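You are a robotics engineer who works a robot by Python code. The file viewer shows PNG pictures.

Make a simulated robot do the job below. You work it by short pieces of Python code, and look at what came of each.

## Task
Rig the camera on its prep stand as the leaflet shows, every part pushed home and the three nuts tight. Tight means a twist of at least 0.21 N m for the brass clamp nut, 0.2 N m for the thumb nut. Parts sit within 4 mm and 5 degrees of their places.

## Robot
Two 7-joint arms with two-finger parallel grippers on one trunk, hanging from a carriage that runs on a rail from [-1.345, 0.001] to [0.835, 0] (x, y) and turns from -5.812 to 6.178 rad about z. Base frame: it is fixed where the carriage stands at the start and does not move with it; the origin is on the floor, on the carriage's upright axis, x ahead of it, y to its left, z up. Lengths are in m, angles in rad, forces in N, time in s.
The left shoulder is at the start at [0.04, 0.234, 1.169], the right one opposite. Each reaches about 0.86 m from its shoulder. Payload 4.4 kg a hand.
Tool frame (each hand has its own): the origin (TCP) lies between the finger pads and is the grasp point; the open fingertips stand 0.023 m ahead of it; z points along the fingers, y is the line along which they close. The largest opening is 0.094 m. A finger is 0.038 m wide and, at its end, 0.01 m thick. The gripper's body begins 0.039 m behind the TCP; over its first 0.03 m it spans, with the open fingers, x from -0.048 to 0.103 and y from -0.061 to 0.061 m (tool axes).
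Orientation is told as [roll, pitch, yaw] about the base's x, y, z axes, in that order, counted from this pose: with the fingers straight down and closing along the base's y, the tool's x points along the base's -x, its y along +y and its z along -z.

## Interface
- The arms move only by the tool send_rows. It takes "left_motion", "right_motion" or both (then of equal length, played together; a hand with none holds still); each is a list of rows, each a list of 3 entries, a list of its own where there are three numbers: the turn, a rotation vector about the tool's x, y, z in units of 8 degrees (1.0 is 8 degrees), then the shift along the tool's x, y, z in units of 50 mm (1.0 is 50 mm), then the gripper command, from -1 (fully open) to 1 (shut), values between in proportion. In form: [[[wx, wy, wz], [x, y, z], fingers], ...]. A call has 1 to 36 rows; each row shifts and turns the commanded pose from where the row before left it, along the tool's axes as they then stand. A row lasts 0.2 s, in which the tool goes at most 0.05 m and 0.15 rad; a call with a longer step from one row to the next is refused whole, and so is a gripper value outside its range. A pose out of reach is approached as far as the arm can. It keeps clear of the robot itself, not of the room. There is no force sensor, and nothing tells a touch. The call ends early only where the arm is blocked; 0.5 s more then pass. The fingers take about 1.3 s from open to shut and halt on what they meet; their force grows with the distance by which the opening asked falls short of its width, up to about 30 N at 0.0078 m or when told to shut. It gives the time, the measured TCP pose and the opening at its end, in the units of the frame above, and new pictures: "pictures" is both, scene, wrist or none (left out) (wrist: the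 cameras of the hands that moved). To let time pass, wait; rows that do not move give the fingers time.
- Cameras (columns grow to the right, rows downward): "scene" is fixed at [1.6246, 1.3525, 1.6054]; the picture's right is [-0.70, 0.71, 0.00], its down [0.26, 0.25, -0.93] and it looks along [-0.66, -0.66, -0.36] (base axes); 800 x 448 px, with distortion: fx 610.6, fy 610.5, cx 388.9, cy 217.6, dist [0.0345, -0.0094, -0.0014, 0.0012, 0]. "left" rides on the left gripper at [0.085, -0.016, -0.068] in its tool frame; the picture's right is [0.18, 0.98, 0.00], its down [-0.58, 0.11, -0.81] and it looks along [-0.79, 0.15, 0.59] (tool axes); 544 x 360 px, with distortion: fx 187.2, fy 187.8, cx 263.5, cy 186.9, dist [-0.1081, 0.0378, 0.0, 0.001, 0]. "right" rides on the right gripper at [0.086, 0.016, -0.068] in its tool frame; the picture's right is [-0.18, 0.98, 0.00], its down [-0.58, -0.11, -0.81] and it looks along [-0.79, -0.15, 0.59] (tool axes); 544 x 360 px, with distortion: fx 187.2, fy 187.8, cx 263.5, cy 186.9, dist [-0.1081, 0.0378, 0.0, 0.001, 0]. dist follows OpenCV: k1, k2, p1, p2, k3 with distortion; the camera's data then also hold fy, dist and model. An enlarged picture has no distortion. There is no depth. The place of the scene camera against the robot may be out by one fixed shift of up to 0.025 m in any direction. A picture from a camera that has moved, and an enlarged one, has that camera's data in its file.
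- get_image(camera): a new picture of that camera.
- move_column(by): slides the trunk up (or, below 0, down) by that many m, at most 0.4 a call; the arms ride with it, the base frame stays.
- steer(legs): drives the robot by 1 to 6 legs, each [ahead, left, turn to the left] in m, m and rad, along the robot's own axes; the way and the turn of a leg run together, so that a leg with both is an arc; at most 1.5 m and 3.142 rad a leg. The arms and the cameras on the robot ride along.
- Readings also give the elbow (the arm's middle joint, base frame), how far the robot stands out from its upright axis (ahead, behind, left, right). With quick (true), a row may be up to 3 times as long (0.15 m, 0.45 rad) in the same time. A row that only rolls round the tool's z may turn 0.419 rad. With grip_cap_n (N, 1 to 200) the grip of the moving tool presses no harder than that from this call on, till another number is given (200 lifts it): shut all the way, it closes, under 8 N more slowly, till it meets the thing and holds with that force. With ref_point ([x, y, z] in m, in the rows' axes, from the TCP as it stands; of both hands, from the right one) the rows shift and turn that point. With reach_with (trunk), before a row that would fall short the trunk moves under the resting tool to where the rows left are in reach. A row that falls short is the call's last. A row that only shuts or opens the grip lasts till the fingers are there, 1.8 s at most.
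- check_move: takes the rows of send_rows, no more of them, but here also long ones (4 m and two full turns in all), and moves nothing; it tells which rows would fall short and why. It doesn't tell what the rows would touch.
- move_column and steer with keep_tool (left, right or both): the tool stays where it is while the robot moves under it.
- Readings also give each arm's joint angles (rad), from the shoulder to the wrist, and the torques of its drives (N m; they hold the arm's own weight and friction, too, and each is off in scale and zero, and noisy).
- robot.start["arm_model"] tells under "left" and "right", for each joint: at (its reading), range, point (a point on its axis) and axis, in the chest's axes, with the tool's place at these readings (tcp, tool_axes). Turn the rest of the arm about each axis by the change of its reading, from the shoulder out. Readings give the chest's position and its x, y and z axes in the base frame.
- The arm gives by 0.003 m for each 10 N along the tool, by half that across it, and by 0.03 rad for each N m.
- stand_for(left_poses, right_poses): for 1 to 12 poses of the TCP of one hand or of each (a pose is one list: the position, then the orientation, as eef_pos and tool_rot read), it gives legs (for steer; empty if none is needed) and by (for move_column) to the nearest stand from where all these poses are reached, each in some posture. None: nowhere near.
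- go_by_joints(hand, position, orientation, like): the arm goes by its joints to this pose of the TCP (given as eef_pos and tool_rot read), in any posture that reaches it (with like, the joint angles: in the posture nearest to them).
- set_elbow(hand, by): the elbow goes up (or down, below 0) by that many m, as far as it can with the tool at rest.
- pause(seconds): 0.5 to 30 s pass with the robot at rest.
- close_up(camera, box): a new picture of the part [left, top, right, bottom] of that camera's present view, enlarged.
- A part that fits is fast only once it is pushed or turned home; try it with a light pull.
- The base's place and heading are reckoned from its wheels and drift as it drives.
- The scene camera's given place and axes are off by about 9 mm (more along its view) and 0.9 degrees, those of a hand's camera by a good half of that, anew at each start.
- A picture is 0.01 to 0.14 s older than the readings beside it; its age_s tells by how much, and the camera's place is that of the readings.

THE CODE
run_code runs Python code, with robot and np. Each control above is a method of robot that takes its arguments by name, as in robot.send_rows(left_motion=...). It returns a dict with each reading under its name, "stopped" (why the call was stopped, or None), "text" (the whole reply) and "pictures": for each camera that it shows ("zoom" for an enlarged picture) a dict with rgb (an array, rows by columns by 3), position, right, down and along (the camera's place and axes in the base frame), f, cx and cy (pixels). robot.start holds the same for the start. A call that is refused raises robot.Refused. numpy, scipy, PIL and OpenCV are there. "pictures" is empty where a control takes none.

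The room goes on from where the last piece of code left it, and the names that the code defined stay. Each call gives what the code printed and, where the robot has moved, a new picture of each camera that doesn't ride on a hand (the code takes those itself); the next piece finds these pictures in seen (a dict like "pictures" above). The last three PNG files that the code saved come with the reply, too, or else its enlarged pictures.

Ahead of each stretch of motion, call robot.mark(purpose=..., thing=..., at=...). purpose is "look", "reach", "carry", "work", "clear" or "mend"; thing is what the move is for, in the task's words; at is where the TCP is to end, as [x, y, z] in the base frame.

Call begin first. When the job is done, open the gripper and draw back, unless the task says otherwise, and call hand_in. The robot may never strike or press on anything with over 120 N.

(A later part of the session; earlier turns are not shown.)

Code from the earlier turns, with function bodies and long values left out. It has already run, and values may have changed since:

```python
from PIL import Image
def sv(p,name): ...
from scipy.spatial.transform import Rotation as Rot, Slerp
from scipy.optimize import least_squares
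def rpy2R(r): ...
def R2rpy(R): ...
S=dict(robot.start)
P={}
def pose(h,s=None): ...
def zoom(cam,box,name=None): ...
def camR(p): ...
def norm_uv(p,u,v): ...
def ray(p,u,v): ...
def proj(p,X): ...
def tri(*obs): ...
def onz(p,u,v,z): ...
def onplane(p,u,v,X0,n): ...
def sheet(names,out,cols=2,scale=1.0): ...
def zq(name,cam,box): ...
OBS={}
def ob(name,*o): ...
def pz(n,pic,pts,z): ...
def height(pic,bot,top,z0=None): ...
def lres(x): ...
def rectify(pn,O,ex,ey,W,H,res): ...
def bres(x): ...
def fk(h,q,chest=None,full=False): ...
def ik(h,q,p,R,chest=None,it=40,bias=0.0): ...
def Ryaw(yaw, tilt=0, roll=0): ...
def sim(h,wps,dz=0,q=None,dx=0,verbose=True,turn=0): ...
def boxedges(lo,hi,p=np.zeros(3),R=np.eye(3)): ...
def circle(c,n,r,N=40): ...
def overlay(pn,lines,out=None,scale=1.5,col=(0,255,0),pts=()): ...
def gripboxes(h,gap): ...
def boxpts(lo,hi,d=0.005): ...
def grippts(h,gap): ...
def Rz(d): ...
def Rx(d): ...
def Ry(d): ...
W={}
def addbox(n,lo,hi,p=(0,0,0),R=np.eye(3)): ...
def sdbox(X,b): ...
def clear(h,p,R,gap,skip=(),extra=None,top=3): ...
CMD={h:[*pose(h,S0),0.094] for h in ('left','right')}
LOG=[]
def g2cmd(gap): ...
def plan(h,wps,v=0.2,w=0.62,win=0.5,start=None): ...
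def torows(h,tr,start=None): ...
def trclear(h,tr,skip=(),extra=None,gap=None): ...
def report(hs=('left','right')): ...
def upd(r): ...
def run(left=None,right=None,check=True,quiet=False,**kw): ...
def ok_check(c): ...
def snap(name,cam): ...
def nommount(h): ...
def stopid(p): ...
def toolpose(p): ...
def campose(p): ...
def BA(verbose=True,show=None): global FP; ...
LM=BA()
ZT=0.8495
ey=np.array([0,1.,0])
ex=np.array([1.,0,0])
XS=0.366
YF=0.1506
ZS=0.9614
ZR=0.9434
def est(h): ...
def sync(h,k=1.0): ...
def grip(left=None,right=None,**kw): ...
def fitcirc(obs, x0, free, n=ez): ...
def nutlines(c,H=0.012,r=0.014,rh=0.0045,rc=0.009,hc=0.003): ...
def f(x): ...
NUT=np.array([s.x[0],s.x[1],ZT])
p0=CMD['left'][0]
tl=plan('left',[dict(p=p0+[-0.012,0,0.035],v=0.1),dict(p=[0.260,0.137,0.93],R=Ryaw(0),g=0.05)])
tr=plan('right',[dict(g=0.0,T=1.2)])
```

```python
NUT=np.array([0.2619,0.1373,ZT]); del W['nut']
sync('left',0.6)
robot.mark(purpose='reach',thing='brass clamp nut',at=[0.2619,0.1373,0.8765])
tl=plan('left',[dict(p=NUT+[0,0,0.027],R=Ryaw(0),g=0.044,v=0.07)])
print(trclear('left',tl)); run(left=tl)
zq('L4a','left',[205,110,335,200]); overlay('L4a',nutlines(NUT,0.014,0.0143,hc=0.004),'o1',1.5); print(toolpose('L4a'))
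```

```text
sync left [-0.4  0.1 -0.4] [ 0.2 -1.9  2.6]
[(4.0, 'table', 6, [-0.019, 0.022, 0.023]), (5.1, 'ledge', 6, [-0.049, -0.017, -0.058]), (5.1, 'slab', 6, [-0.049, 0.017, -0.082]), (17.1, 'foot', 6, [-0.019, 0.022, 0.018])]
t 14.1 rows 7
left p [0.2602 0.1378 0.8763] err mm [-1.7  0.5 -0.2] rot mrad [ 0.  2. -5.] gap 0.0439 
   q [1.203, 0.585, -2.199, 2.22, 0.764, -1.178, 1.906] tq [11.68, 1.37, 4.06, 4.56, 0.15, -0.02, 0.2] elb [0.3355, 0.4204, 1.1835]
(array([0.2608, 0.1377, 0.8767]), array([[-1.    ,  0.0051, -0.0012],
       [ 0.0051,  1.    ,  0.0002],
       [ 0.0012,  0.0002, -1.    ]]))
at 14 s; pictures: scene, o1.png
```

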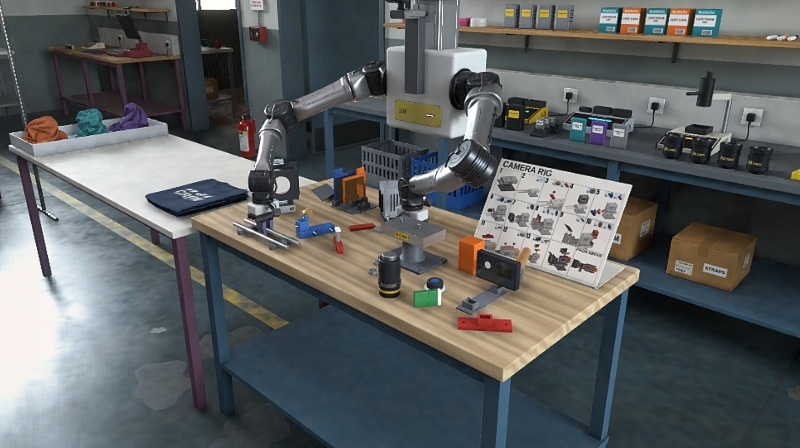

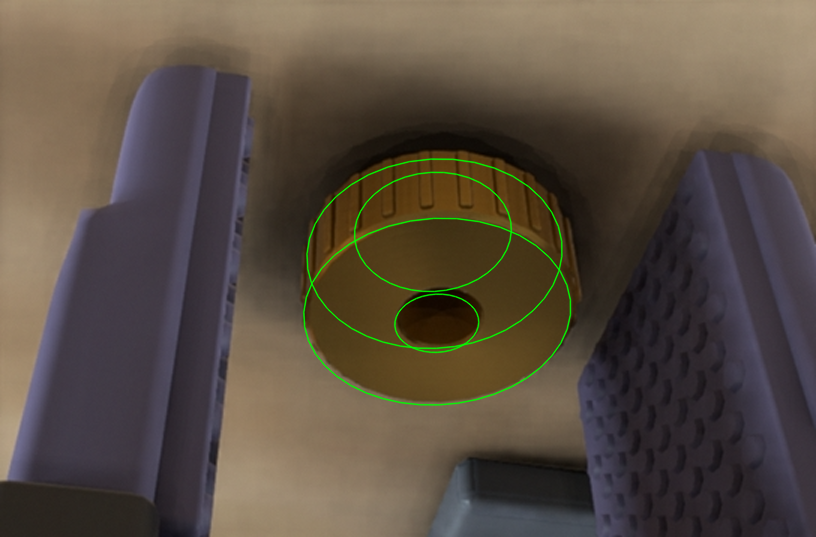

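```python
grip(left=0.0)
tp,tR=toolpose('R3'); tipA=tR.T@(LM['rodA_p']-tp); tipA[1]=0; tailA=tR.T@(LM['rodA_m']-tp); tailA[1]=0; print(tipA,tailA)
AX=Rz(0.12)   # stand axes
def rodpose(tip,tail,target,pitch=0.0):
    d=(tip-tail)/np.linalg.norm(tip-tail); R=Ryaw(-90+0.12); want=AX@np.array([0,np.cos(pitch),np.sin(pitch)])
    c=np.cross(R@d,want); R=Rot.from_rotvec(c).as_matrix()@R
    return np.array(target)-R@tip,R
def hole(s,dy=0,dz=0): return np.array([XS,YF,ZR])+AX@np.array([s*0.03,dy,dz])
p1,R1=rodpose(tipA,tailA,hole(-1,-0.02,0.003)); print(p1)
sync('right',0.5); pr0=CMD['right'][0]; pl0=CMD['left'][0]
robot.mark(purpose='carry',thing='first rod',at=p1.tolist())
tr=plan('right',[dict(p=pr0+[0,0,0.03],v=0.1),dict(p=pr0+[-0.01,0.02,0.10],v=0.15),dict(p=p1+[0.01,-0.04,0.02],R=R1),dict(p=p1,v=0.08)])
tl=plan('left',[dict(p=pl0+[-0.006,0,0.04],v=0.1),dict(p=pl0+[-0.008,0.01,0.13],v=0.15),dict(p=[0.285,0.25,1.07],R=Ryaw(-10),v=0.15)])
rodpts=np.vstack([circle(tipA*(1-s)+tailA*s,ex,0.0075,8) for s in np.linspace(0,1,40)])
print(trclear('right',tr,extra=rodpts,gap=0.014,skip=('table',)),trclear('left',tl,gap=0.028))
run(left=tl,right=tr); sync('right',0); snap('L5','left')
zoom('scene',[355,205,425,250],'S5')
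```

```text
grip t 15.1 None 0.0275 0.014
[0.1811 0.     0.0052] [-0.1194  0.      0.005 ]
[ 0.3364 -0.0505  0.9515]
sync right [ 0.1  0.4 -1. ] [ 0.8  1.8 -2.1]
[(2.1, 'ledge', 15, [0.181, -0.002, 0.013]), (18.0, 'stud', 14, [0.181, 0.007, 0.007]), (19.4, 'slab', 15, [0.181, 0.007, 0.007]), (20.8, 'ff', 11, [-0.019, 0.017, 0.023])] [(5.7, 'ledge', 0, [-0.049, -0.017, -0.054]), (5.7, 'slab', 0, [-0.049, 0.017, -0.077]), (8.1, 'table', 0, [-0.019, 0.014, 0.023]), (17.7, 'foot', 0, [-0.019, 0.014, 0.023])]
CHECK: left hand would fall short: row 7, 8, 9, 10, 11 (row 7: joint 4 at its end (1 is at the shoulder); short by 0.017 m and 0.017 rad; the last pose is in reach with the trunk moved by 0.05 m; with reach_with the robot looks for a place from which the rows are in reach)
sync right [ 0.1  0.2 -0.5] [ 0.4  0.9 -1. ]
at 15 s; pictures: scene, L5.png, S5.png
```

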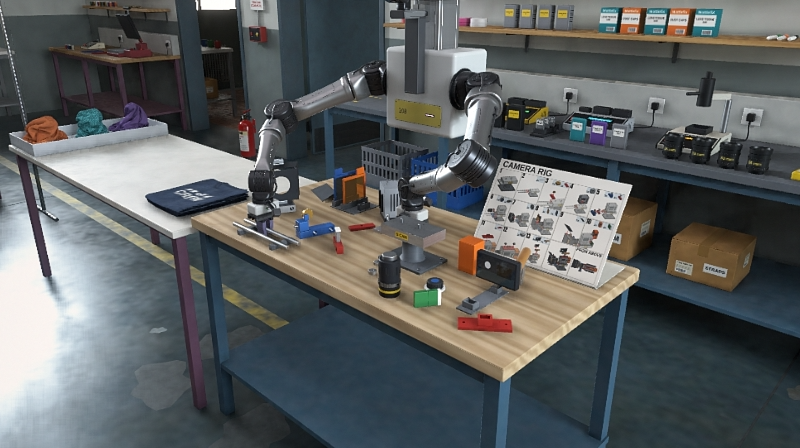

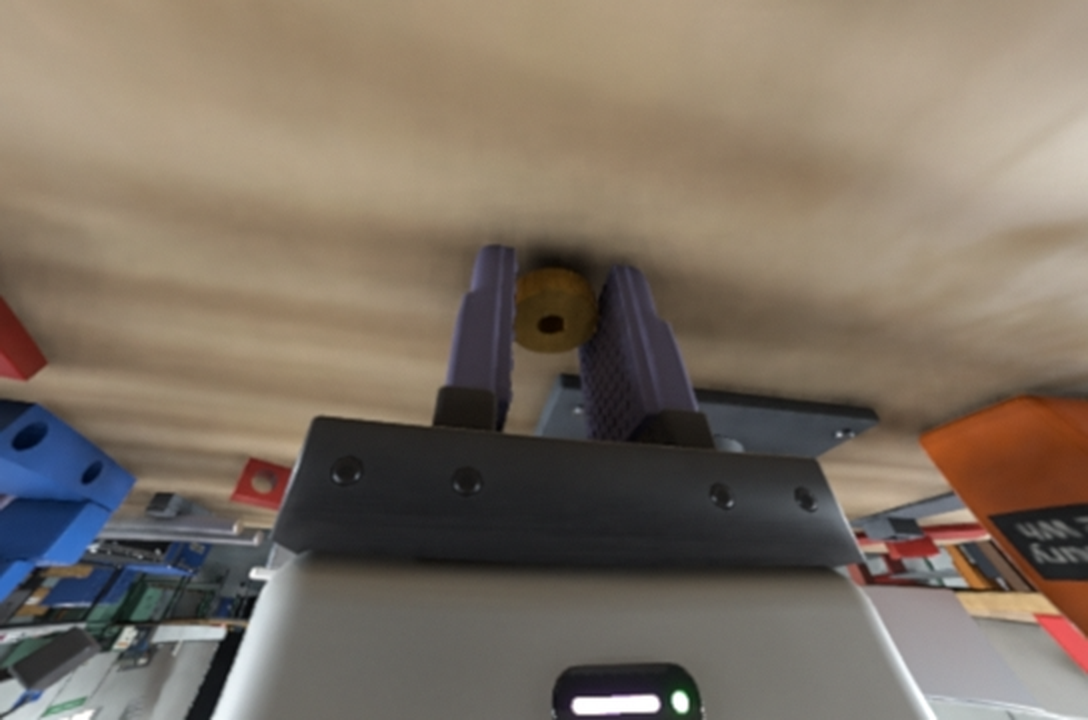

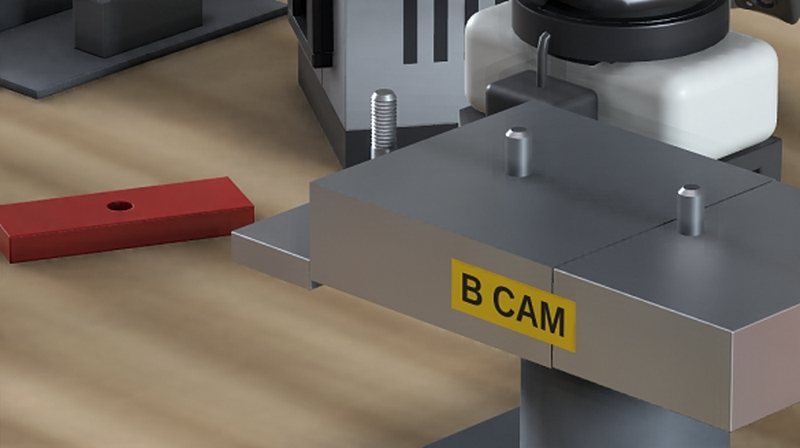

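```python
tl=plan('left',[dict(p=pl0+[-0.006,0,0.04],v=0.1),dict(p=pl0+[-0.003,-0.005,0.115],v=0.15),dict(p=[0.30,0.17,1.03],v=0.15),dict(p=[0.33,0.25,1.065],R=Ryaw(-10),v=0.15)])
print(trclear('left',tl,gap=0.028))
if run(left=tl,right=tr):
    sync('right',0); snap('L5','left'); zoom('scene',[355,205,425,250],'S5')
```

```text
[(5.7, 'ledge', 0, [-0.049, -0.017, -0.054]), (5.7, 'slab', 0, [-0.049, 0.017, -0.077]), (7.9, 'table', 0, [-0.019, 0.014, 0.023]), (17.7, 'foot', 0, [-0.019, 0.014, 0.023])]
t 18.6 rows 16
left p [0.3288 0.2481 1.065 ] err mm [-1.2 -1.9  0. ] rot mrad [ 3.2 -4.6 -2.5] gap 0.0275 
   q [1.703, 1.052, -2.103, 2.433, 1.283, -1.255, 1.234] tq [10.48, -0.8, 5.06, 2.07, 0.1, 0.02, 0.26] elb [0.2489, 0.5469, 1.3403]
right p [ 0.3367 -0.0522  0.9504] err mm [ 0.3 -1.7 -1.1] rot mrad [-1.7 -0.   4.7] gap 0.014 
   q [1.148, 0.456, -1.794, 2.093, -2.11, 1.428, 0.141] tq [18.24, 0.06, 6.87, 2.5, -0.03, -0.1, 0.04] elb [0.3581, -0.3714, 1.1769]
sync right [-0.5 -1.4 -0.8] [-2.4 -0.4  5.2]
at 19 s; pictures: scene, L5.png, S5.png
```

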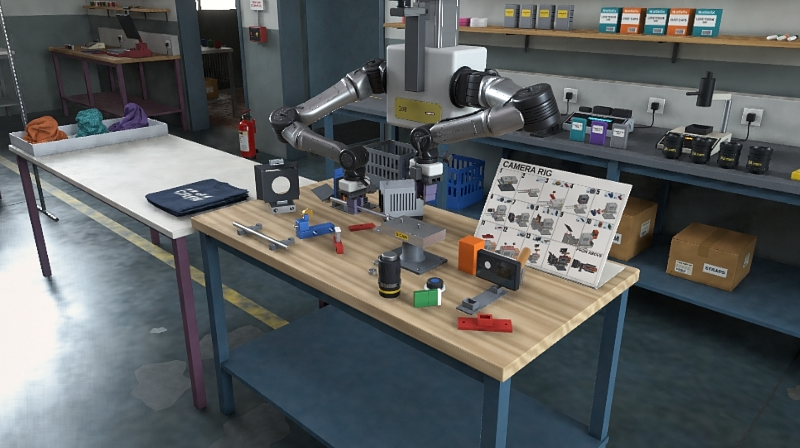

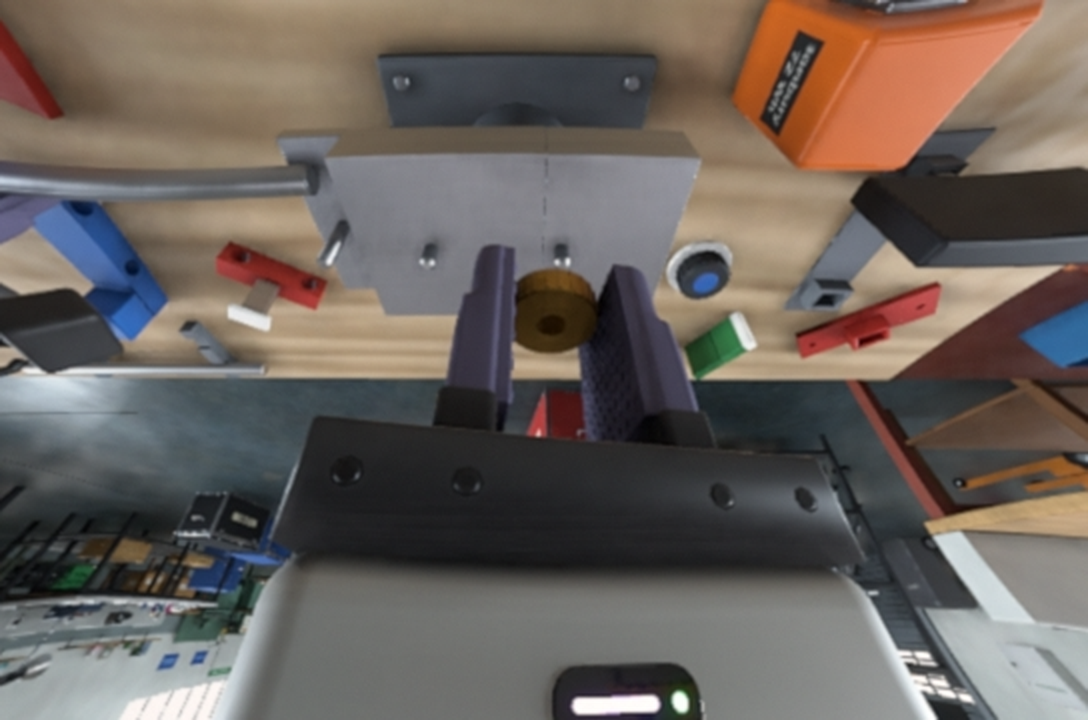

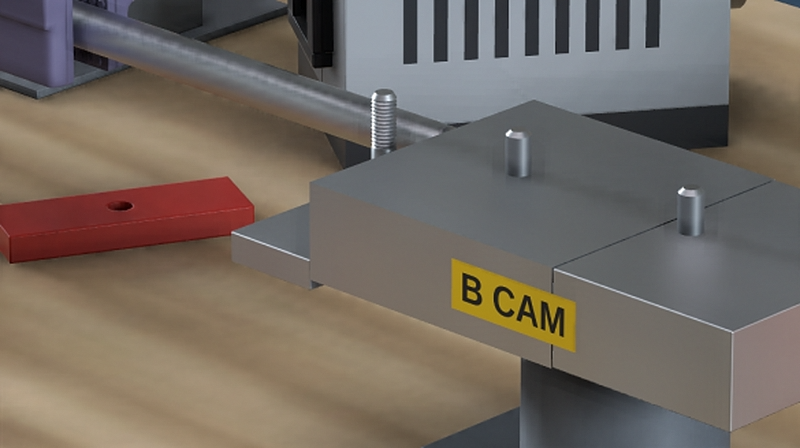

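```python
from scipy.ndimage import map_coordinates, gaussian_filter
def sil(pn,a,b,r,side=(1,-1)):
    C,_=campose(P[pn]); a=np.array(a,float); b=np.array(b,float); d=(b-a)/np.linalg.norm(b-a)
    w=C-a; w-=d*(w@d); D=np.linalg.norm(w); w/=D; n=np.cross(d,w); c=r/D; s=np.sqrt(1-c*c)
    return [np.array([a+r*(c*w+k*s*n),b+r*(c*w+k*s*n)]) for k in side]
def densify(L,n=None):
    L=np.array(L)
    return np.linspace(L[0],L[1],n or 16)[1:-1] if len(L)==2 else L
_gs={}
def edgefit(model,x0,rng=(8,4,2.5),sig=None,verbose=True,thr=2.0):
    # model(x)-> list of (pic, polyline)
    x=np.array(x0,float); x0=x.copy()
    for k in rng:
        T=[]
        for pn,L in model(x):
            q=proj(pn,densify(L)); t=np.gradient(q,axis=0); t/=np.linalg.norm(t,axis=1)[:,None]+1e-12; n=np.c_[-t[:,1],t[:,0]]
            key=id(P[pn]['rgb'])
            if key not in _gs: _gs[key]=(gaussian_filter(np.asarray(P[pn]['rgb']).astype(float),(0.7,0.7,0)),P[pn]['rgb'])
            im=_gs[key][0]; s=np.arange(-k-1,k+1.01,0.25); prof=0
            for o in (-2,-1,0,1,2):
                Q=q[:,None]+s[None,:,None]*n[:,None]+o*t[:,None]
                prof=prof+np.stack([map_coordinates(im[...,c],[Q[...,1],Q[...,0]],order=1,mode='nearest') for c in range(3)],-1)/5
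            g=np.linalg.norm(prof[:,4:]-prof[:,:-4],axis=2); ss=s[2:-2]; g2=g*np.exp(-0.5*(ss/(1.2*k))**2); i=g2.argmax(1)
            ok=(g[np.arange(len(q)),i]>thr)&(q[:,0]>2)&(q[:,1]>2)&(q[:,0]<im.shape[1]-3)&(q[:,1]<im.shape[0]-3)&(i>0)&(i<len(ss)-1)
            T.append((q+ss[i][:,None]*n,n,ok))
        def f(x):
            r=[(((proj(pn,densify(L))-e)*n).sum(1))[ok] for (pn,L),(e,n,ok) in zip(model(x),T)]
            if sig is not None: r.append((x-x0)/np.array(sig))
            return np.concatenate(r)
        s_=least_squares(f,x,loss='cauchy',f_scale=0.7,x_scale=0.001); x=s_.x
    if verbose:
        rr=[(((proj(pn,densify(L))-e)*n).sum(1))[ok] for (pn,L),(e,n,ok) in zip(model(x),T)]
        print('fit',x,'med|r|',[round(float(np.median(np.abs(r))),1) if len(r) else None for r in rr])
    return x
def showfit(model,x,out='o1',scale=1.5):
    by={}
    for pn,L in model(x): by.setdefault(pn,[]).append(L)
    ims=[overlay(pn,Ls,None,scale) for pn,Ls in by.items()]
    H=max(i.shape[0] for i in ims);Wd=max(i.shape[1] for i in ims); cols=1 if len(ims)==1 else 2; rows=(len(ims)+cols-1)//cols
    M=np.zeros((H*rows,Wd*cols,3),np.uint8)
    for k,i in enumerate(ims): M[(k//cols)*H:(k//cols)*H+i.shape[0],(k%cols)*Wd:(k%cols)*Wd+i.shape[1]]=i
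    Image.fromarray(M).save(out+'.png')
def zat(name,cam,X,half=45):
    r=robot.get_image(camera=cam); p=r['pictures'][cam]; p['cam']=cam
    if cam!='scene': p['tp'],p['tR']=pose(cam)
    u,v=proj(p,np.array(X,float)); Wd,H=(800,448) if cam=='scene' else (544,360); hh=half*H/Wd
    u=np.clip(u,half,Wd-half); v=np.clip(v,hh,H-hh)
    return zq(name,cam,[u-half,v-hh,u+half,v+hh])
zat('L5a','left',[0.345,0.125,0.945],45); zat('L5b','left',[0.336,0.03,0.945],55); zat('S5','scene',[0.336,0.04,0.945],40)
tp,tR=est('right'); a0=tp+tR@tipA; b0=tp+tR@tailA; print('predicted tip',a0,'tail',b0,'hole',hole(-1))
def rodmodel(x,pics):
    a=np.array([x[0],a0[1],x[1]]); b=np.array([x[2],b0[1],x[3]]); at=lambda y:a+(b-a)*(y-a[1])/(b[1]-a[1]); o=[]
    for pn,y0,y1 in pics: o+=[(pn,L) for L in sil(pn,at(y0),at(y1),0.0075)]
    return o
pics=[('L5a',0.07,0.125),('L5b',-0.01,0.07),('S5',-0.025,0.04),('S5',0.04,0.095)]
x=edgefit(lambda x:rodmodel(x,pics),[a0[0],a0[2],b0[0],b0[2]])
stand=lambda pn:[(pn,L) for L in boxedges([-0.05,0,ZS-0.032],[0.05,0.17,ZS],np.array([XS,YF,0]),AX)+boxedges([-0.05,-0.035,0.9258],[0.05,0,0.9357],np.array([XS,YF,0]),AX)]
showfit(lambda x:rodmodel(x,pics)+stand('L5a')+stand('S5'),x,scale=1.2)
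```

```text
predicted tip [0.3346 0.1291 0.9452] tail [ 0.3368 -0.1713  0.9459] hole [0.336  0.1505 0.9434]
fit [0.3334 0.9441 0.3354 0.945 ] med|r| [0.3, 0.2, 0.2, 0.1, 0.3, 0.2, 0.0, 0.2]
at 19 s; pictures: o1.png
```

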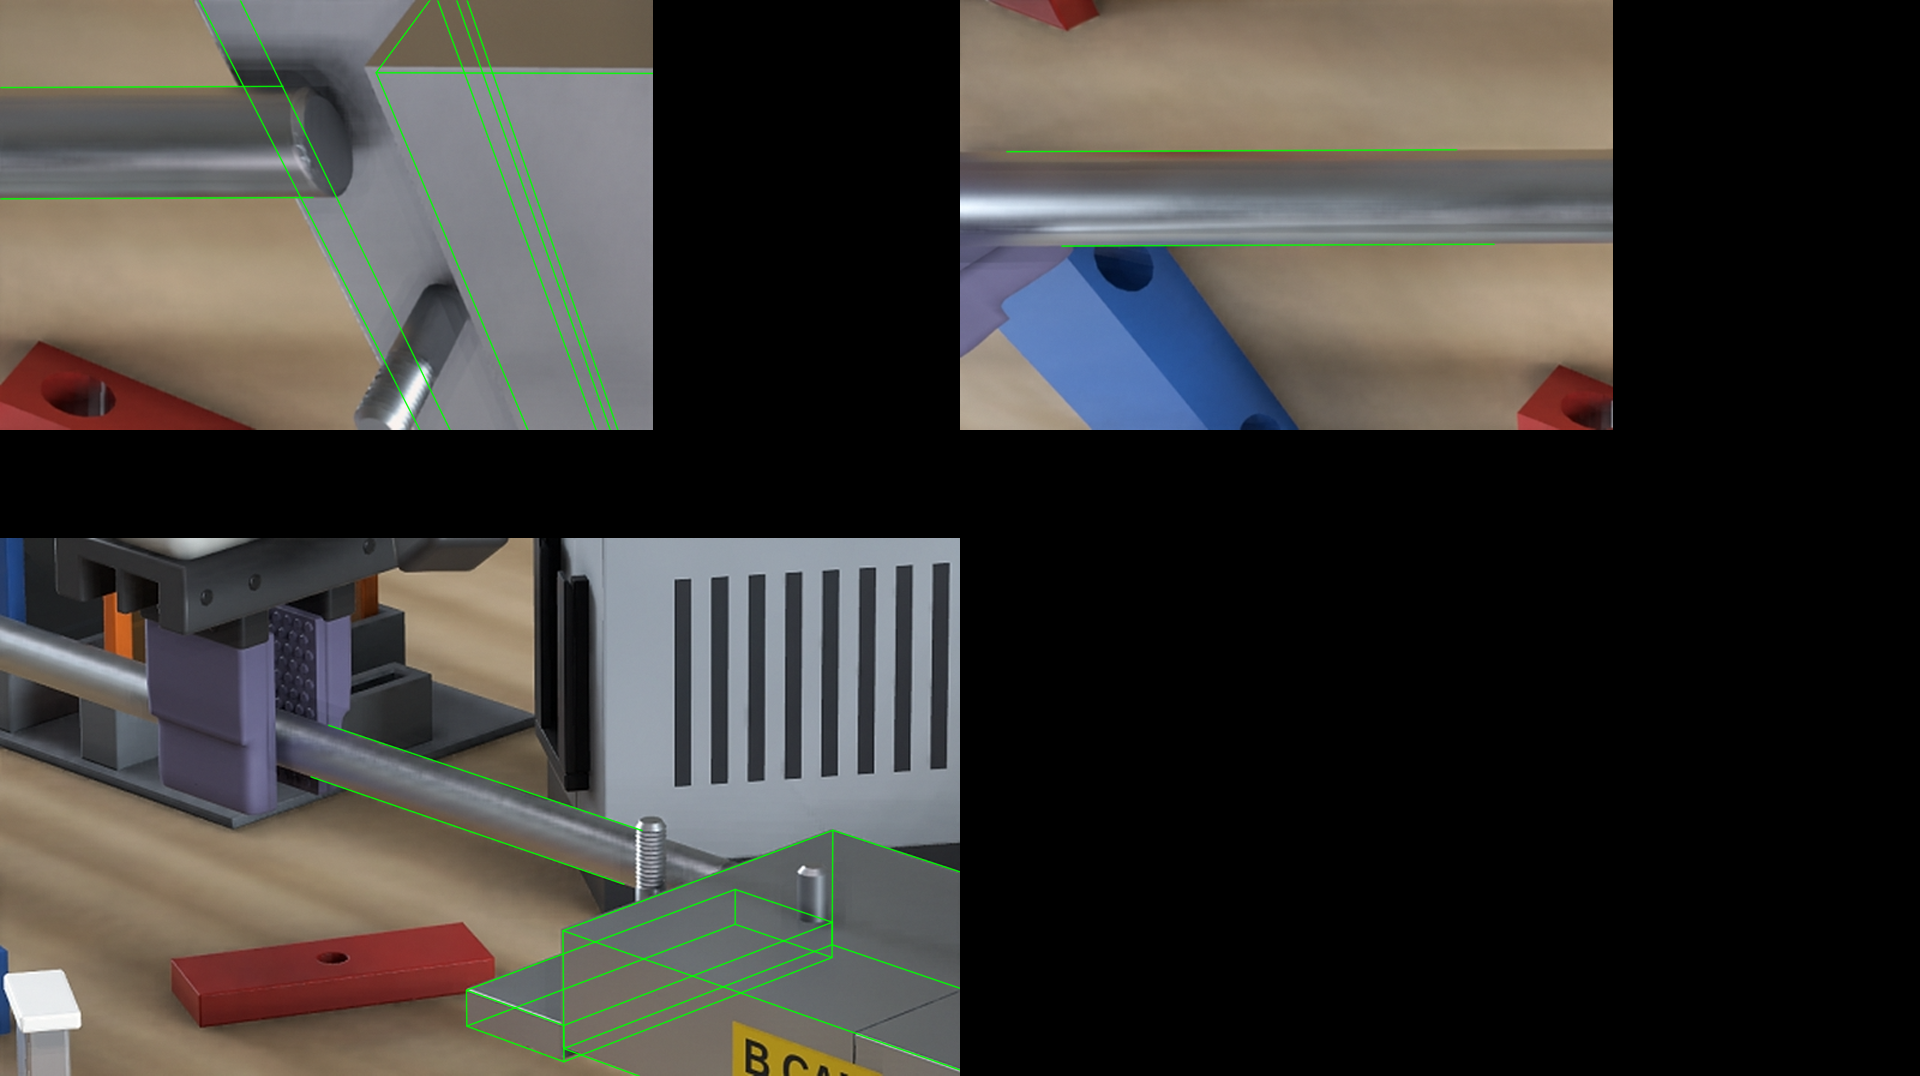

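```python
zq('L5c','left',[130,20,240,95]); zq('L5d','left',[150,95,250,165]); zq('L5e','left',[262,20,372,95]); zq('L5f','left',[330,110,480,200])
sheet(['L5c','L5d','L5e','L5f'],'sh1')
ob('bolt_mm',('L3b',664-544,131),('L1b',861-544,309)); ob('bolt_mp',('L3b',1001-544,178),('Sst',558,319))
ob('barhole',('L3c',171,568-358),('Sff',637,192)); ob('nutnew',('L3a',268,192),('L2a',235,243),('L4a',438/1.5,318/1.5))
del OBS['brass']
for n in ('L5c','L5d','L5e','L5f'):
    for k in OBS:
        X=tri(*OBS[k])[0]; q=proj(n,X)
        if 0<q[0]<544 and 0<q[1]<358: print(n,k,np.round(q,1))
```

```text
L5c st_front_mx [182.4 278. ]
L5c bolt_mm [347.6 106. ]
L5d pin1 [358.5 201.7]
L5d st_front_px [253.9 323.5]
L5d ledge_px [151.2 256.9]
L5d tnut1 [535.5 333.4]
L5d stud [ 92.3 193.8]
L5e bolt_mp [268.7 110.6]
L5f wheel [ 80.8 139.5]
L5f plh1 [274.3 241.6]
L5f plh2 [475.8 174.5]
L5f hold1 [219.9 178.8]
at 19 s; pictures: sh1.png
```

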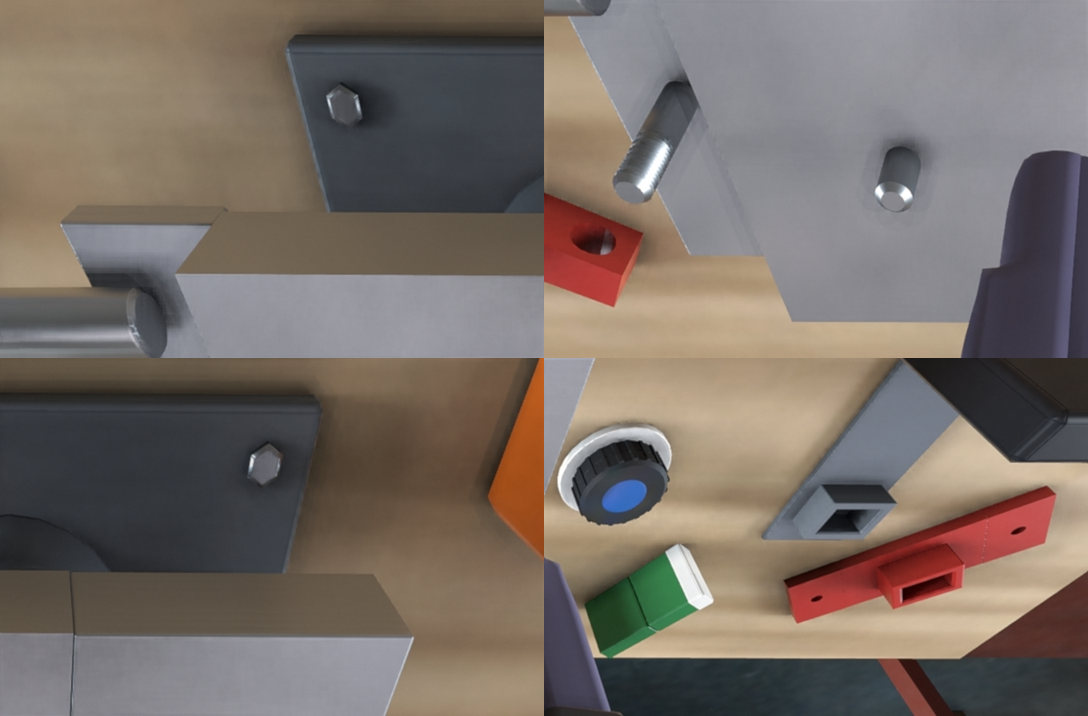

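```python
ob('st_front_mx',('L5c',177,274)); ob('bolt_mm',('L5c',344,104)); ob('ledge_mx',('L5c',62,224),('L1a',283,73))
ob('pin1',('L5d',894-544,198)); ob('st_front_px',('L5d',792-544,321)); ob('ledge_px',('L5d',690-544,254)); ob('stud',('L5d',629-544,190))
ob('bolt_mp',('L5e',265,465-358)); ob('st_rear_mx',('L5e',413,637-358),('Sst',583,145))
ob('wheel',('L5f',623-544,496-358)); ob('plh1',('L5f',817-544,599-358)); ob('plh2',('L5f',1018-544,531-358)); ob('hold1',('L5f',762-544,539-358))
OBS['pin1']=[o for o in OBS['pin1'] if o[0]!='L0a']+[('L0a',176,44)]
LM=BA()
x=edgefit(lambda x:rodmodel(x,pics),[a0[0],a0[2],b0[0],b0[2]])
```

```text
{'scene': array([ 0.0074,  0.0077,  0.0053,  0.0063, -0.0159, -0.0194]), 'left': array([ 0.0032, -0.0053, -0.0019, -0.0069,  0.002 ,  0.0011]), 'right': array([ 0.0058,  0.014 ,  0.0004,  0.0025, -0.0022, -0.0052])} [0.0185 0.001  0.0224] 24.031721802449248
[[-0.0, 0.2, -0.0, -0.1, -0.0, 0.1], [0.2, 0.1, -0.2, -0.3, -0.0, -0.2], [0.2, 0.0, 0.1, -0.0, 0.0, 0.1], [-0.0, -0.0, -0.0, 0.1, -0.1, 0.0], [-0.0, -0.0, 0.0, -0.1, 0.1, -0.1], [-0.1, -0.0, -0.1, 0.2, -0.2, -0.1], [-0.2, -0.0, 0.0, 0.1, -0.1, 0.0], [0.1, -0.1, 0.2, 0.3, 0.8, 0.1]]
pin1 [0.3657 0.19   0.9748] [('Sst', [-0.2, 0.4]), ('L5d', [0.4, 0.3]), ('L0a', [-0.6, -0.5])]
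pin2 [0.3657 0.2599 0.9754] [('Sst', [0.3, 0.1]), ('L0a', [-0.2, 0.1])]
st_rear_px [0.4147 0.32   0.9621] [('Sst', [1.1, -0.1]), ('L0a', [-1.0, 0.4])]
st_front_px [0.4154 0.15   0.9621] [('Sst', [-0.5, -0.4]), ('L0a', [0.1, -0.4]), ('L5d', [0.2, 0.1])]
ledge_px [0.4155 0.1148 0.9356] [('Sst', [-1.8, -0.4]), ('L0a', [1.1, -0.0]), ('L0e', [0.2, -0.8]), ('L5d', [-0.1, 0.4])]
st_seam_px [0.4155 0.2507 0.9623] [('Sst', [-0.1, -0.0]), ('L0a', [0.1, -0.0])]
tnut1 [0.5188 0.2175 0.8643] [('Sst', [-0.2, -0.1]), ('L0a', [0.3, 0.0]), ('L1a', [0.1, -0.1])]
wheel [0.46   0.4023 0.8738] [('Slens', [0.9, 0.0]), ('L0b', [-0.5, 0.1]), ('L5f', [-0.3, 0.2])]
lens [0.5679 0.3339 0.9667] [('Slens', [0.2, 0.1]), ('L0b', [-0.4, 0.2])]
plh1 [0.5606 0.5802 0.8584] [('Spl', [-0.1, 0.0]), ('L0b', [0.3, -0.0]), ('L5f', [-0.1, -0.0])]
plh2 [0.4979 0.6603 0.8584] [('Spl', [-0.3, 0.2]), ('L0b', [0.3, -0.4]), ('L5f', [0.2, 0.3])]
hold1 [0.5096 0.5153 0.8526] [('Spl', [-0.1, -0.1]), ('L0b', [-0.4, 1.6]), ('L5f', [0.3, -1.2])]
rodA_p [ 0.5521 -0.0808  0.87  ] [('Srod', [-0.5, 0.2]), ('L0d', [0.3, -0.7])]
rodB_p [ 0.5971 -0.0805  0.87  ] [('Srod', [-0.2, -0.5]), ('L0d', [0.8, -0.3]), ('R0b', [-0.4, -0.1])]
rodB_m [ 0.5981 -0.3805  0.87  ] [('Srod', [0.5, -0.1]), ('R0a', [-0.1, 0.4])]
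rodA_m [ 0.5531 -0.3811  0.87  ] [('Srod', [-0.3, -1.0]), ('R0a', [0.2, -0.2])]
rack1 [ 0.6212 -0.3265  0.8679] [('Srod', [-0.1, 0.0]), ('R0a', [0.3, 0.1]), ('R1a', [-0.2, 0.1])]
rack2 [ 0.6204 -0.1471  0.8672] [('Srod', [-0.2, 0.8]), ('R0b', [0.3, -0.6]), ('L0d', [-0.8, 1.3])]
st_front_mx [0.3155 0.1504 0.9621] [('Sst', [0.8, 0.1]), ('L1a', [-0.5, -0.0]), ('L5c', [0.0, -0.1])]
stud [0.3651 0.1328 0.9733] [('Sst', [0.7, -0.3]), ('L1a', [-0.4, -0.1]), ('L5d', [0.1, -0.0])]
flag1 [ 0.2059 -0.3808  0.8522] [('Sfil', [0.1, -0.3]), ('R1b', [0.2, -0.3])]
flag2 [ 0.1435 -0.5294  0.8513] [('Sfil', [-0.0, 0.1]), ('R1b', [-0.0, 0.1])]
flag3 [ 0.091  -0.4876  0.8765] [('Sfil', [0.0, -0.3]), ('R1b', [0.1, -0.4])]
mbh2 [ 0.3559 -0.3754  0.8636] [('Smb', [0.3, -0.2]), ('R1b', [0.3, -0.1])]
filb [ 0.2224 -0.3145  0.8525] [('Sfil', [-0.6, 3.9]), ('R1d', [-0.7, 1.1])]
bolt_mm [0.3132 0.1638 0.8623] [('L3b', [-0.0, 0.0]), ('L1b', [0.0, -0.0]), ('L5c', [0.0, 0.0])]
bolt_mp [0.3135 0.306  0.8622] [('L3b', [-0.2, -0.6]), ('Sst', [0.7, -0.5]), ('L5e', [-0.0, 0.3])]
barhole [ 0.2915 -0.0672  0.8601] [('L3c', [-0.2, 0.2]), ('Sff', [0.3, 0.5])]
nutnew [0.2615 0.1374 0.8639] [('L3a', [-0.0, 0.1]), ('L2a', [0.1, -0.1]), ('L4a', [-0.2, 0.1])]
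ledge_mx [0.3161 0.1156 0.9362] [('L5c', [-0.0, 0.0]), ('L1a', [0.0, -0.0])]
st_rear_mx [0.316  0.3197 0.9612] [('L5e', [0.1, -0.1]), ('Sst', [-0.5, 0.0])]
fit [0.3335 0.9451 0.3361 0.9461] med|r| [0.2, 0.3, 0.1, 0.2, 0.2, 0.1, 0.0, 0.3]
at 19 s; pictures: none, as the robot has not moved
```

```python
XS=0.3655; YF=0.1502; ZS=0.9621; ZR=0.9441; ZT=0.850
def linefix(h,a,b,a1,d1):
    d=(a-b)/np.linalg.norm(a-b); Q=Rot.from_rotvec(np.cross(d,d1)).as_matrix(); cp,cR,g=CMD[h]
    return a1+Q@(cp-a),Q@cR
a=np.array([x[0],a0[1],x[1]]); b=np.array([x[2],b0[1],x[3]])
p1,R1=linefix('right',a,b,hole(-1,-0.005),AX@ey)
run(right=plan('right',[dict(p=p1,R=R1,v=0.04)],win=0.3))
def rodcheck(s,pics):
    global a0,b0
    zat('Ra','left',hole(s,-0.025),45); zat('Rb','left',hole(s,-0.11),55); zat('Rs','scene',hole(s,-0.10),40)
    tp,tR=est('right'); a0=tp+tR@tipA; b0=tp+tR@tailA; print('predicted tip',a0,'tail',b0,'hole',hole(s),'tail wanted',hole(s,b0[1]-YF))
    x=edgefit(lambda x:rodmodel(x,pics),[a0[0],a0[2],b0[0],b0[2]])
    showfit(lambda x:[m for m in rodmodel(x,pics) if m[0]!='Rb']+stand('Ra')+stand('Rs'),x,scale=1.0)
    return np.array([x[0],a0[1],x[1]]),np.array([x[2],b0[1],x[3]])
a,b=rodcheck(-1,[('Ra',0.07,0.135),('Rb',0.01,0.07),('Rs',-0.005,0.04),('Rs',0.04,0.095)])
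```

```text
t 19.7 rows 4
right p [ 0.3357 -0.0372  0.9476] err mm [-1.5 -2.6 -2.3] rot mrad [-1.2 -4.   3.3] gap 0.014 
   q [1.138, 0.415, -1.787, 2.066, -2.117, 1.433, 0.166] tq [18.67, -0.26, 7.13, 2.7, 0.06, 0.1, 0.03] elb [0.3616, -0.3564, 1.1716]
predicted tip [0.336  0.1446 0.9439] tail [ 0.3356 -0.1558  0.9429] hole [0.3355 0.1501 0.9441] tail wanted [ 0.3361 -0.1559  0.9441]
fit [0.3354 0.944  0.3352 0.9432] med|r| [0.2, 0.3, 0.2, 0.2, 0.0, 0.2, 0.2, 0.3]
at 20 s; pictures: scene, o1.png
```

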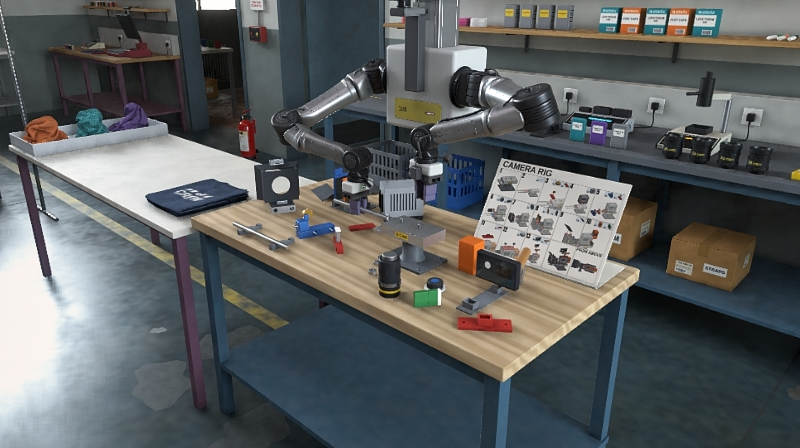

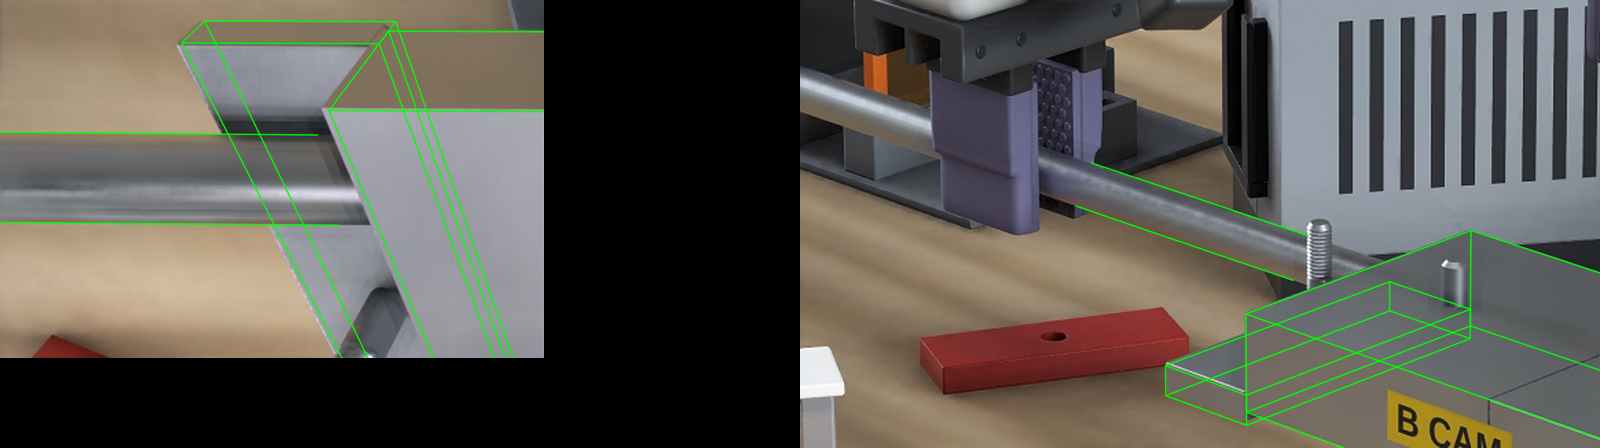

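```python
def err(h): return (est(h)[0]-CMD[h][0])*1000
def push(h,d,v=0.04,R=None,g=None,**kw):
    e0=err(h); wp=dict(p=CMD[h][0]+np.array(d),v=v)
    if R is not None: wp['R']=R
    if g is not None: wp['g']=g
    ok=run(**{h:plan(h,[wp],win=0.3)},quiet=True,**kw); e=err(h)
    print('push',np.round(np.array(d)*1000,1),'lag change',np.round(e-e0,1),'pos',est(h)[0],'gap',S[h+'_finger_gap'],'tq',S[h+'_joint torques']); return e-e0
robot.mark(purpose='work',thing='first rod',at=[0.3358,0.069,0.949])
p1,R1=linefix('right',a,b,hole(-1,0.012),AX@ey)
d=push('right',p1-CMD['right'][0],v=0.03,R=R1)
if d[1]>-1.5:
    d=push('right',AX@ey*0.083,v=0.06)
```

```text
push [ 0.6 17.6  0.6] lag change [-0.1  1.   0.5] pos [ 0.3362 -0.0179  0.9494] gap 0.014 tq [19.59, 0.07, 7.36, 1.95, -0.09, -0.07, 0.11]
push [-0.2 83.   0. ] lag change [0.4 0.9 1. ] pos [0.3365 0.066  0.9504] gap 0.014 tq [20.39, -1.7, 8.03, 2.27, -0.01, 0.0, 0.01]
at 23 s; pictures: scene
```

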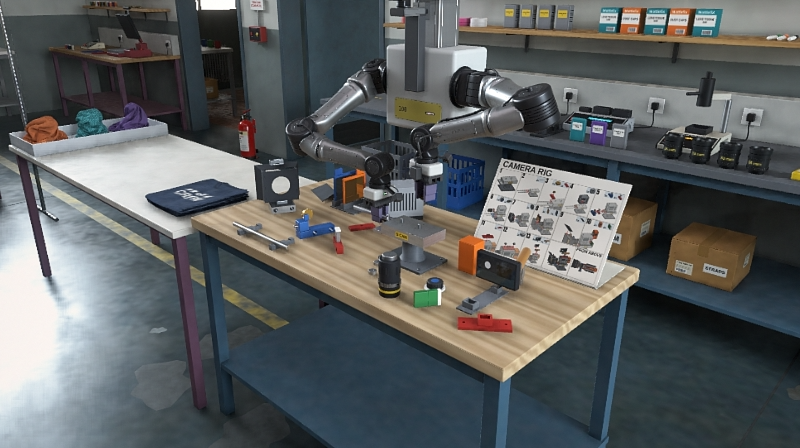

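```python
def force(h,s0,s1):
    q=s1[h+'_joint angles']; pp,RR,pts,axs=fk(h,q,None,True)
    J=np.hstack([np.cross(axs,pp-pts),axs]); dt=np.array(s1[h+'_joint torques'])-np.array(s0[h+'_joint torques'])
    w=1/np.array([0.6,0.6,0.4,0.4,0.12,0.12,0.12])
    A=np.vstack([J*w[:,None],np.c_[np.zeros((3,3)),np.eye(3)/0.3]]); F=np.linalg.lstsq(A,np.r_[dt*w,0,0,0],rcond=None)[0]
    return np.round(F,1)
s_free=LOG[-2]['S']; print(force('right',s_free,S))
s0=dict(S); push('right',AX@ey*0.006,v=0.02); print(force('right',s0,S))
```

```text
[-0.4  1.8  2.6 -0.3 -0.   0.1]
push [-0.  6.  0.] lag change [-0.5 -3.9 -1. ] pos [0.3359 0.0681 0.9494] gap 0.014 tq [18.43, -4.47, 9.03, 2.77, -0.31, -0.9, 0.23]
[-1.5  6.6 -1.8 -0.1 -0.3 -0.2]
at 24 s; pictures: scene
```

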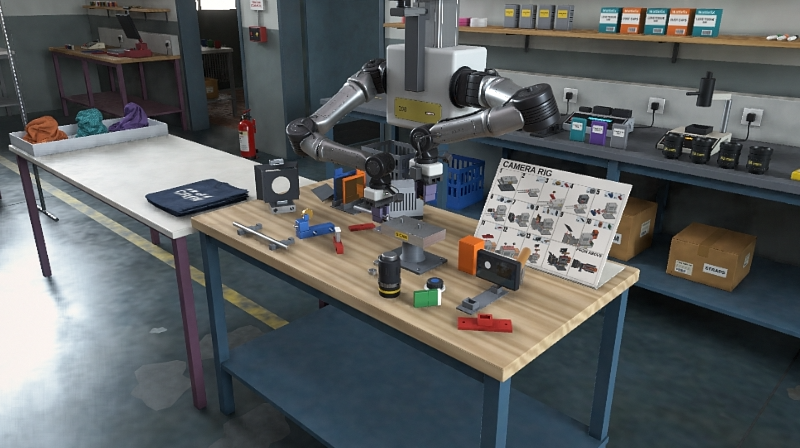

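```python
zat('Rt0','scene',[0.336,-0.04,0.944],35)
push('right',AX@ey*0.005,v=0.02); print(force('right',s0,S))
zat('Rt1','scene',[0.336,-0.04,0.944],35)
ims=[overlay(n,[circle(hole(-1,-0.2),ey,0.0075)],None,1) for n in ('Rt0','Rt1')]
Image.fromarray(np.vstack(ims)).save('o1.png')
```

```text
push [-0.  5.  0.] lag change [ 0.  -4.8 -0.3] pos [0.3359 0.0682 0.9491] gap 0.014 tq [20.92, -9.12, 10.59, 3.3, -0.67, -2.71, 0.13]
[-0.5 17.  -1.3  0.  -0.2 -0.1]
at 25 s; pictures: scene, o1.png
```

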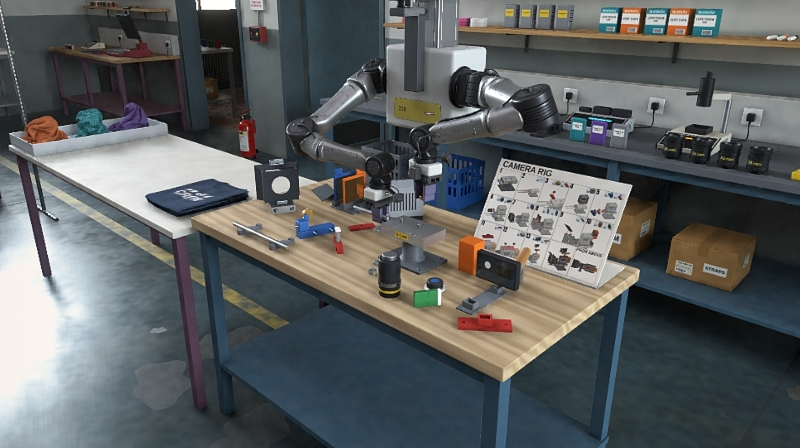

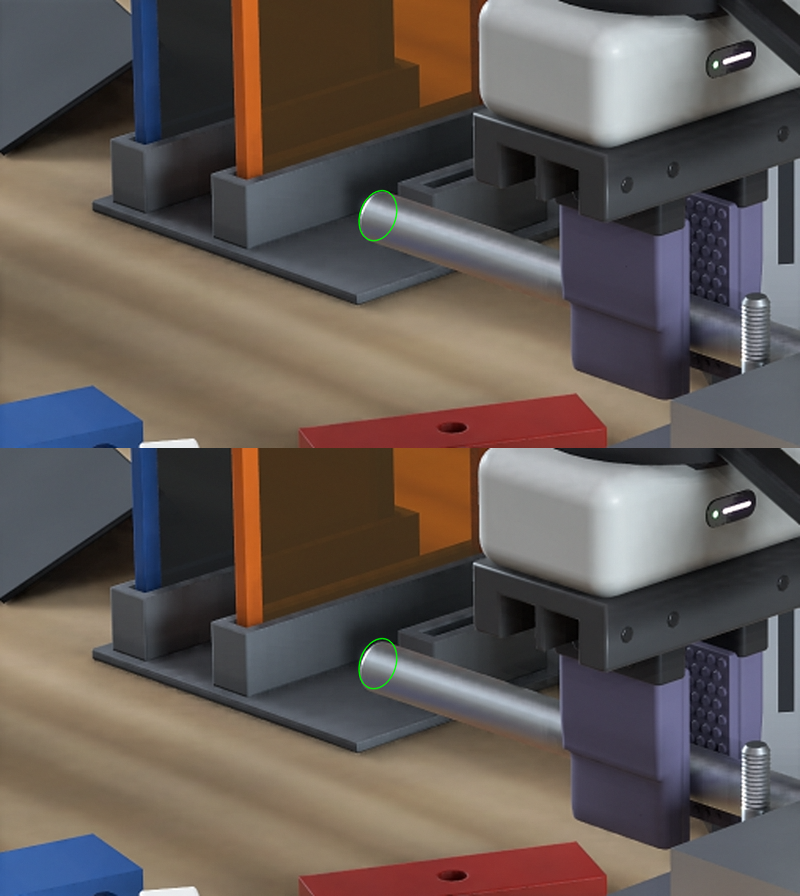

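```python
addbox('rodA',[-0.0075,-0.2,-0.0075],[0.0075,0,0.0075],hole(-1),AX)
robot.mark(purpose='clear',thing='first rod',at=[0.336,0.06,1.0])
pc=CMD['right'][0]-AX@ey*0.0085
run(right=plan('right',[dict(p=pc,v=0.04),dict(g=0.034,T=0.5),dict(T=0.3)],win=0.1),quiet=True); sync('right',0.7)
prB=np.array([0.5977,-0.262,0.8762]); pc=CMD['right'][0]
robot.mark(purpose='reach',thing='second rod',at=prB.tolist())
tr=plan('right',[dict(p=pc+[0,-0.005,0.045],v=0.12),dict(p=pc+[0.04,-0.05,0.065]),dict(p=prB+[-0.02,0.02,0.10],R=Ryaw(-90+0.15)),dict(p=prB+[0,0,0.05],v=0.15),dict(p=prB,v=0.08)])
print(trclear('right',tr)); run(right=tr); sync('right',0)
zq('R6','right',[170,20,370,220]); 
L=[circle(LM['rodB_p']*(1-y)+LM['rodB_m']*y,ey,0.0075) for y in np.linspace(0,1,31)]
overlay('R6',L,'o1',1.5)
```

```text
sync right [-1.7 -0.4 -1.1] [ 0.5 -3.8  1.8]
[(3.7, 'table', 19, [-0.019, 0.017, 0.023]), (8.5, 'rodA', 1, [0.019, -0.017, 0.023]), (28.3, 'ledge', 0, [0.019, -0.02, 0.023]), (33.3, 'stud', 0, [0.075, 0.025, -0.058])]
t 31.5 rows 20
right p [ 0.5976 -0.263   0.8759] err mm [-0.1 -1.  -0.3] rot mrad [ 3.  -3.  -2.8] gap 0.0346 
   q [1.124, 0.559, -1.634, 1.112, -1.794, 1.136, -0.956] tq [24.22, 3.12, 6.39, 0.31, 0.0, 0.01, 0.06] elb [0.3385, -0.407, 1.1812]
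sync right [ 0.2 -0.6  0.1] [ 2.7 -2.3 -2.3]
at 31 s; pictures: scene, o1.png
```

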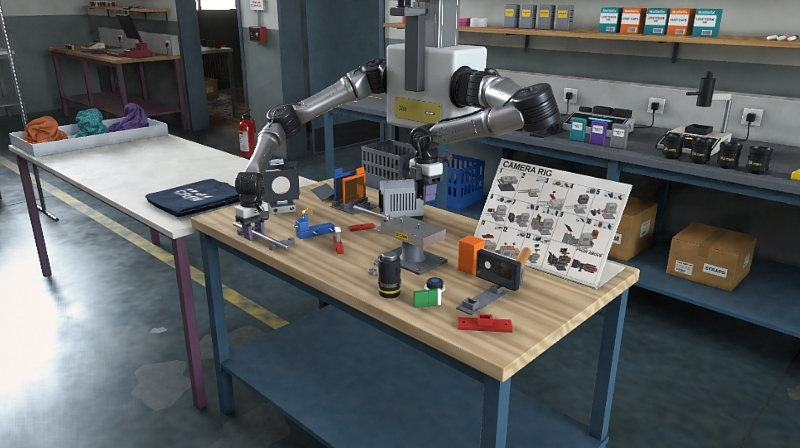

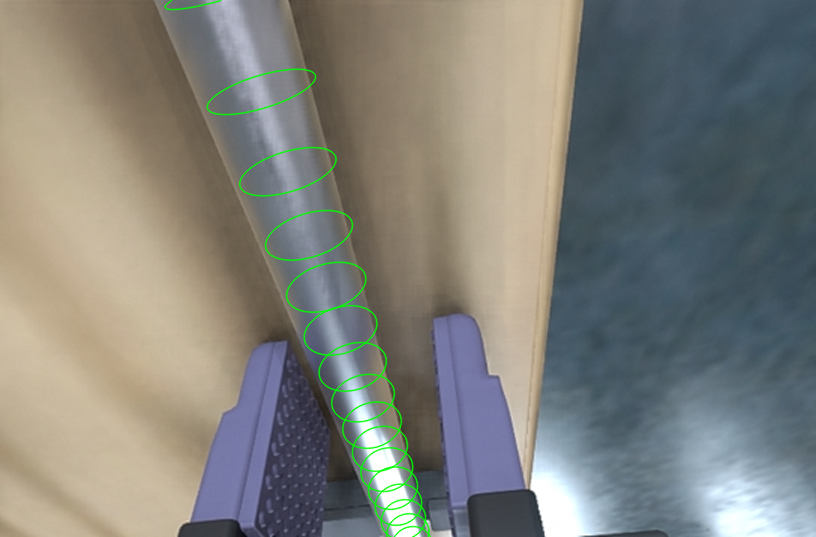

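```python
grip(right=0.0)
tp,tR=est('right'); tipA=tR.T@(LM['rodB_p']-tp); tipA[1]=0; tailA=tR.T@(LM['rodB_m']-tp); tailA[1]=0; print(tipA,tailA)
p1,R1=rodpose(tipA,tailA,hole(1,-0.012,0.0025)); pr0=CMD['right'][0]
robot.mark(purpose='carry',thing='second rod',at=p1.tolist())
tr=plan('right',[dict(p=pr0+[0,0,0.03],v=0.1),dict(p=pr0+[-0.01,0.02,0.10],v=0.15),dict(p=p1+[0.008,-0.045,0.02],R=R1),dict(p=p1,v=0.08)])
rodpts=np.vstack([circle(tipA*(1-s)+tailA*s,ex,0.0075,8) for s in np.linspace(0,1,40)])
print(trclear('right',tr,extra=rodpts,gap=0.014,skip=('table',)))
run(right=tr)
a,b=rodcheck(1,[('Ra',0.065,0.112),('Rb',0.01,0.06),('Rs',-0.005,0.04),('Rs',0.04,0.095)])
```

```text
grip t 32.4 None 0.0275 0.0143
[0.1821 0.     0.0051] [-0.1179  0.      0.0066]
[(2.3, 'ledge', 15, [0.159, -0.002, 0.012]), (11.7, 'slab', 15, [0.182, 0.002, -0.002]), (14.3, 'ff', 15, [-0.102, -0.002, 0.014]), (18.2, 'stud', 15, [0.174, -0.007, 0.003])]
t 36.0 rows 16
right p [ 0.3949 -0.0443  0.9534] err mm [-1.  -0.5  0.8] rot mrad [-1.   3.  -1.3] gap 0.0143 
   q [1.143, 0.429, -1.702, 1.911, -2.044, 1.428, -0.026] tq [20.39, 0.69, 7.56, 2.13, -0.01, -0.1, 0.02] elb [0.3616, -0.3629, 1.1771]
predicted tip [0.395  0.1382 0.9472] tail [ 0.3951 -0.1618  0.9473] hole [0.3955 0.1503 0.9441] tail wanted [ 0.3962 -0.1617  0.9441]
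fit [0.3957 0.9462 0.396  0.9465] med|r| [0.2, 0.0, 1.5, 0.3, 0.0, 0.2, 0.1, 0.0]
at 36 s; pictures: scene, o1.png
```

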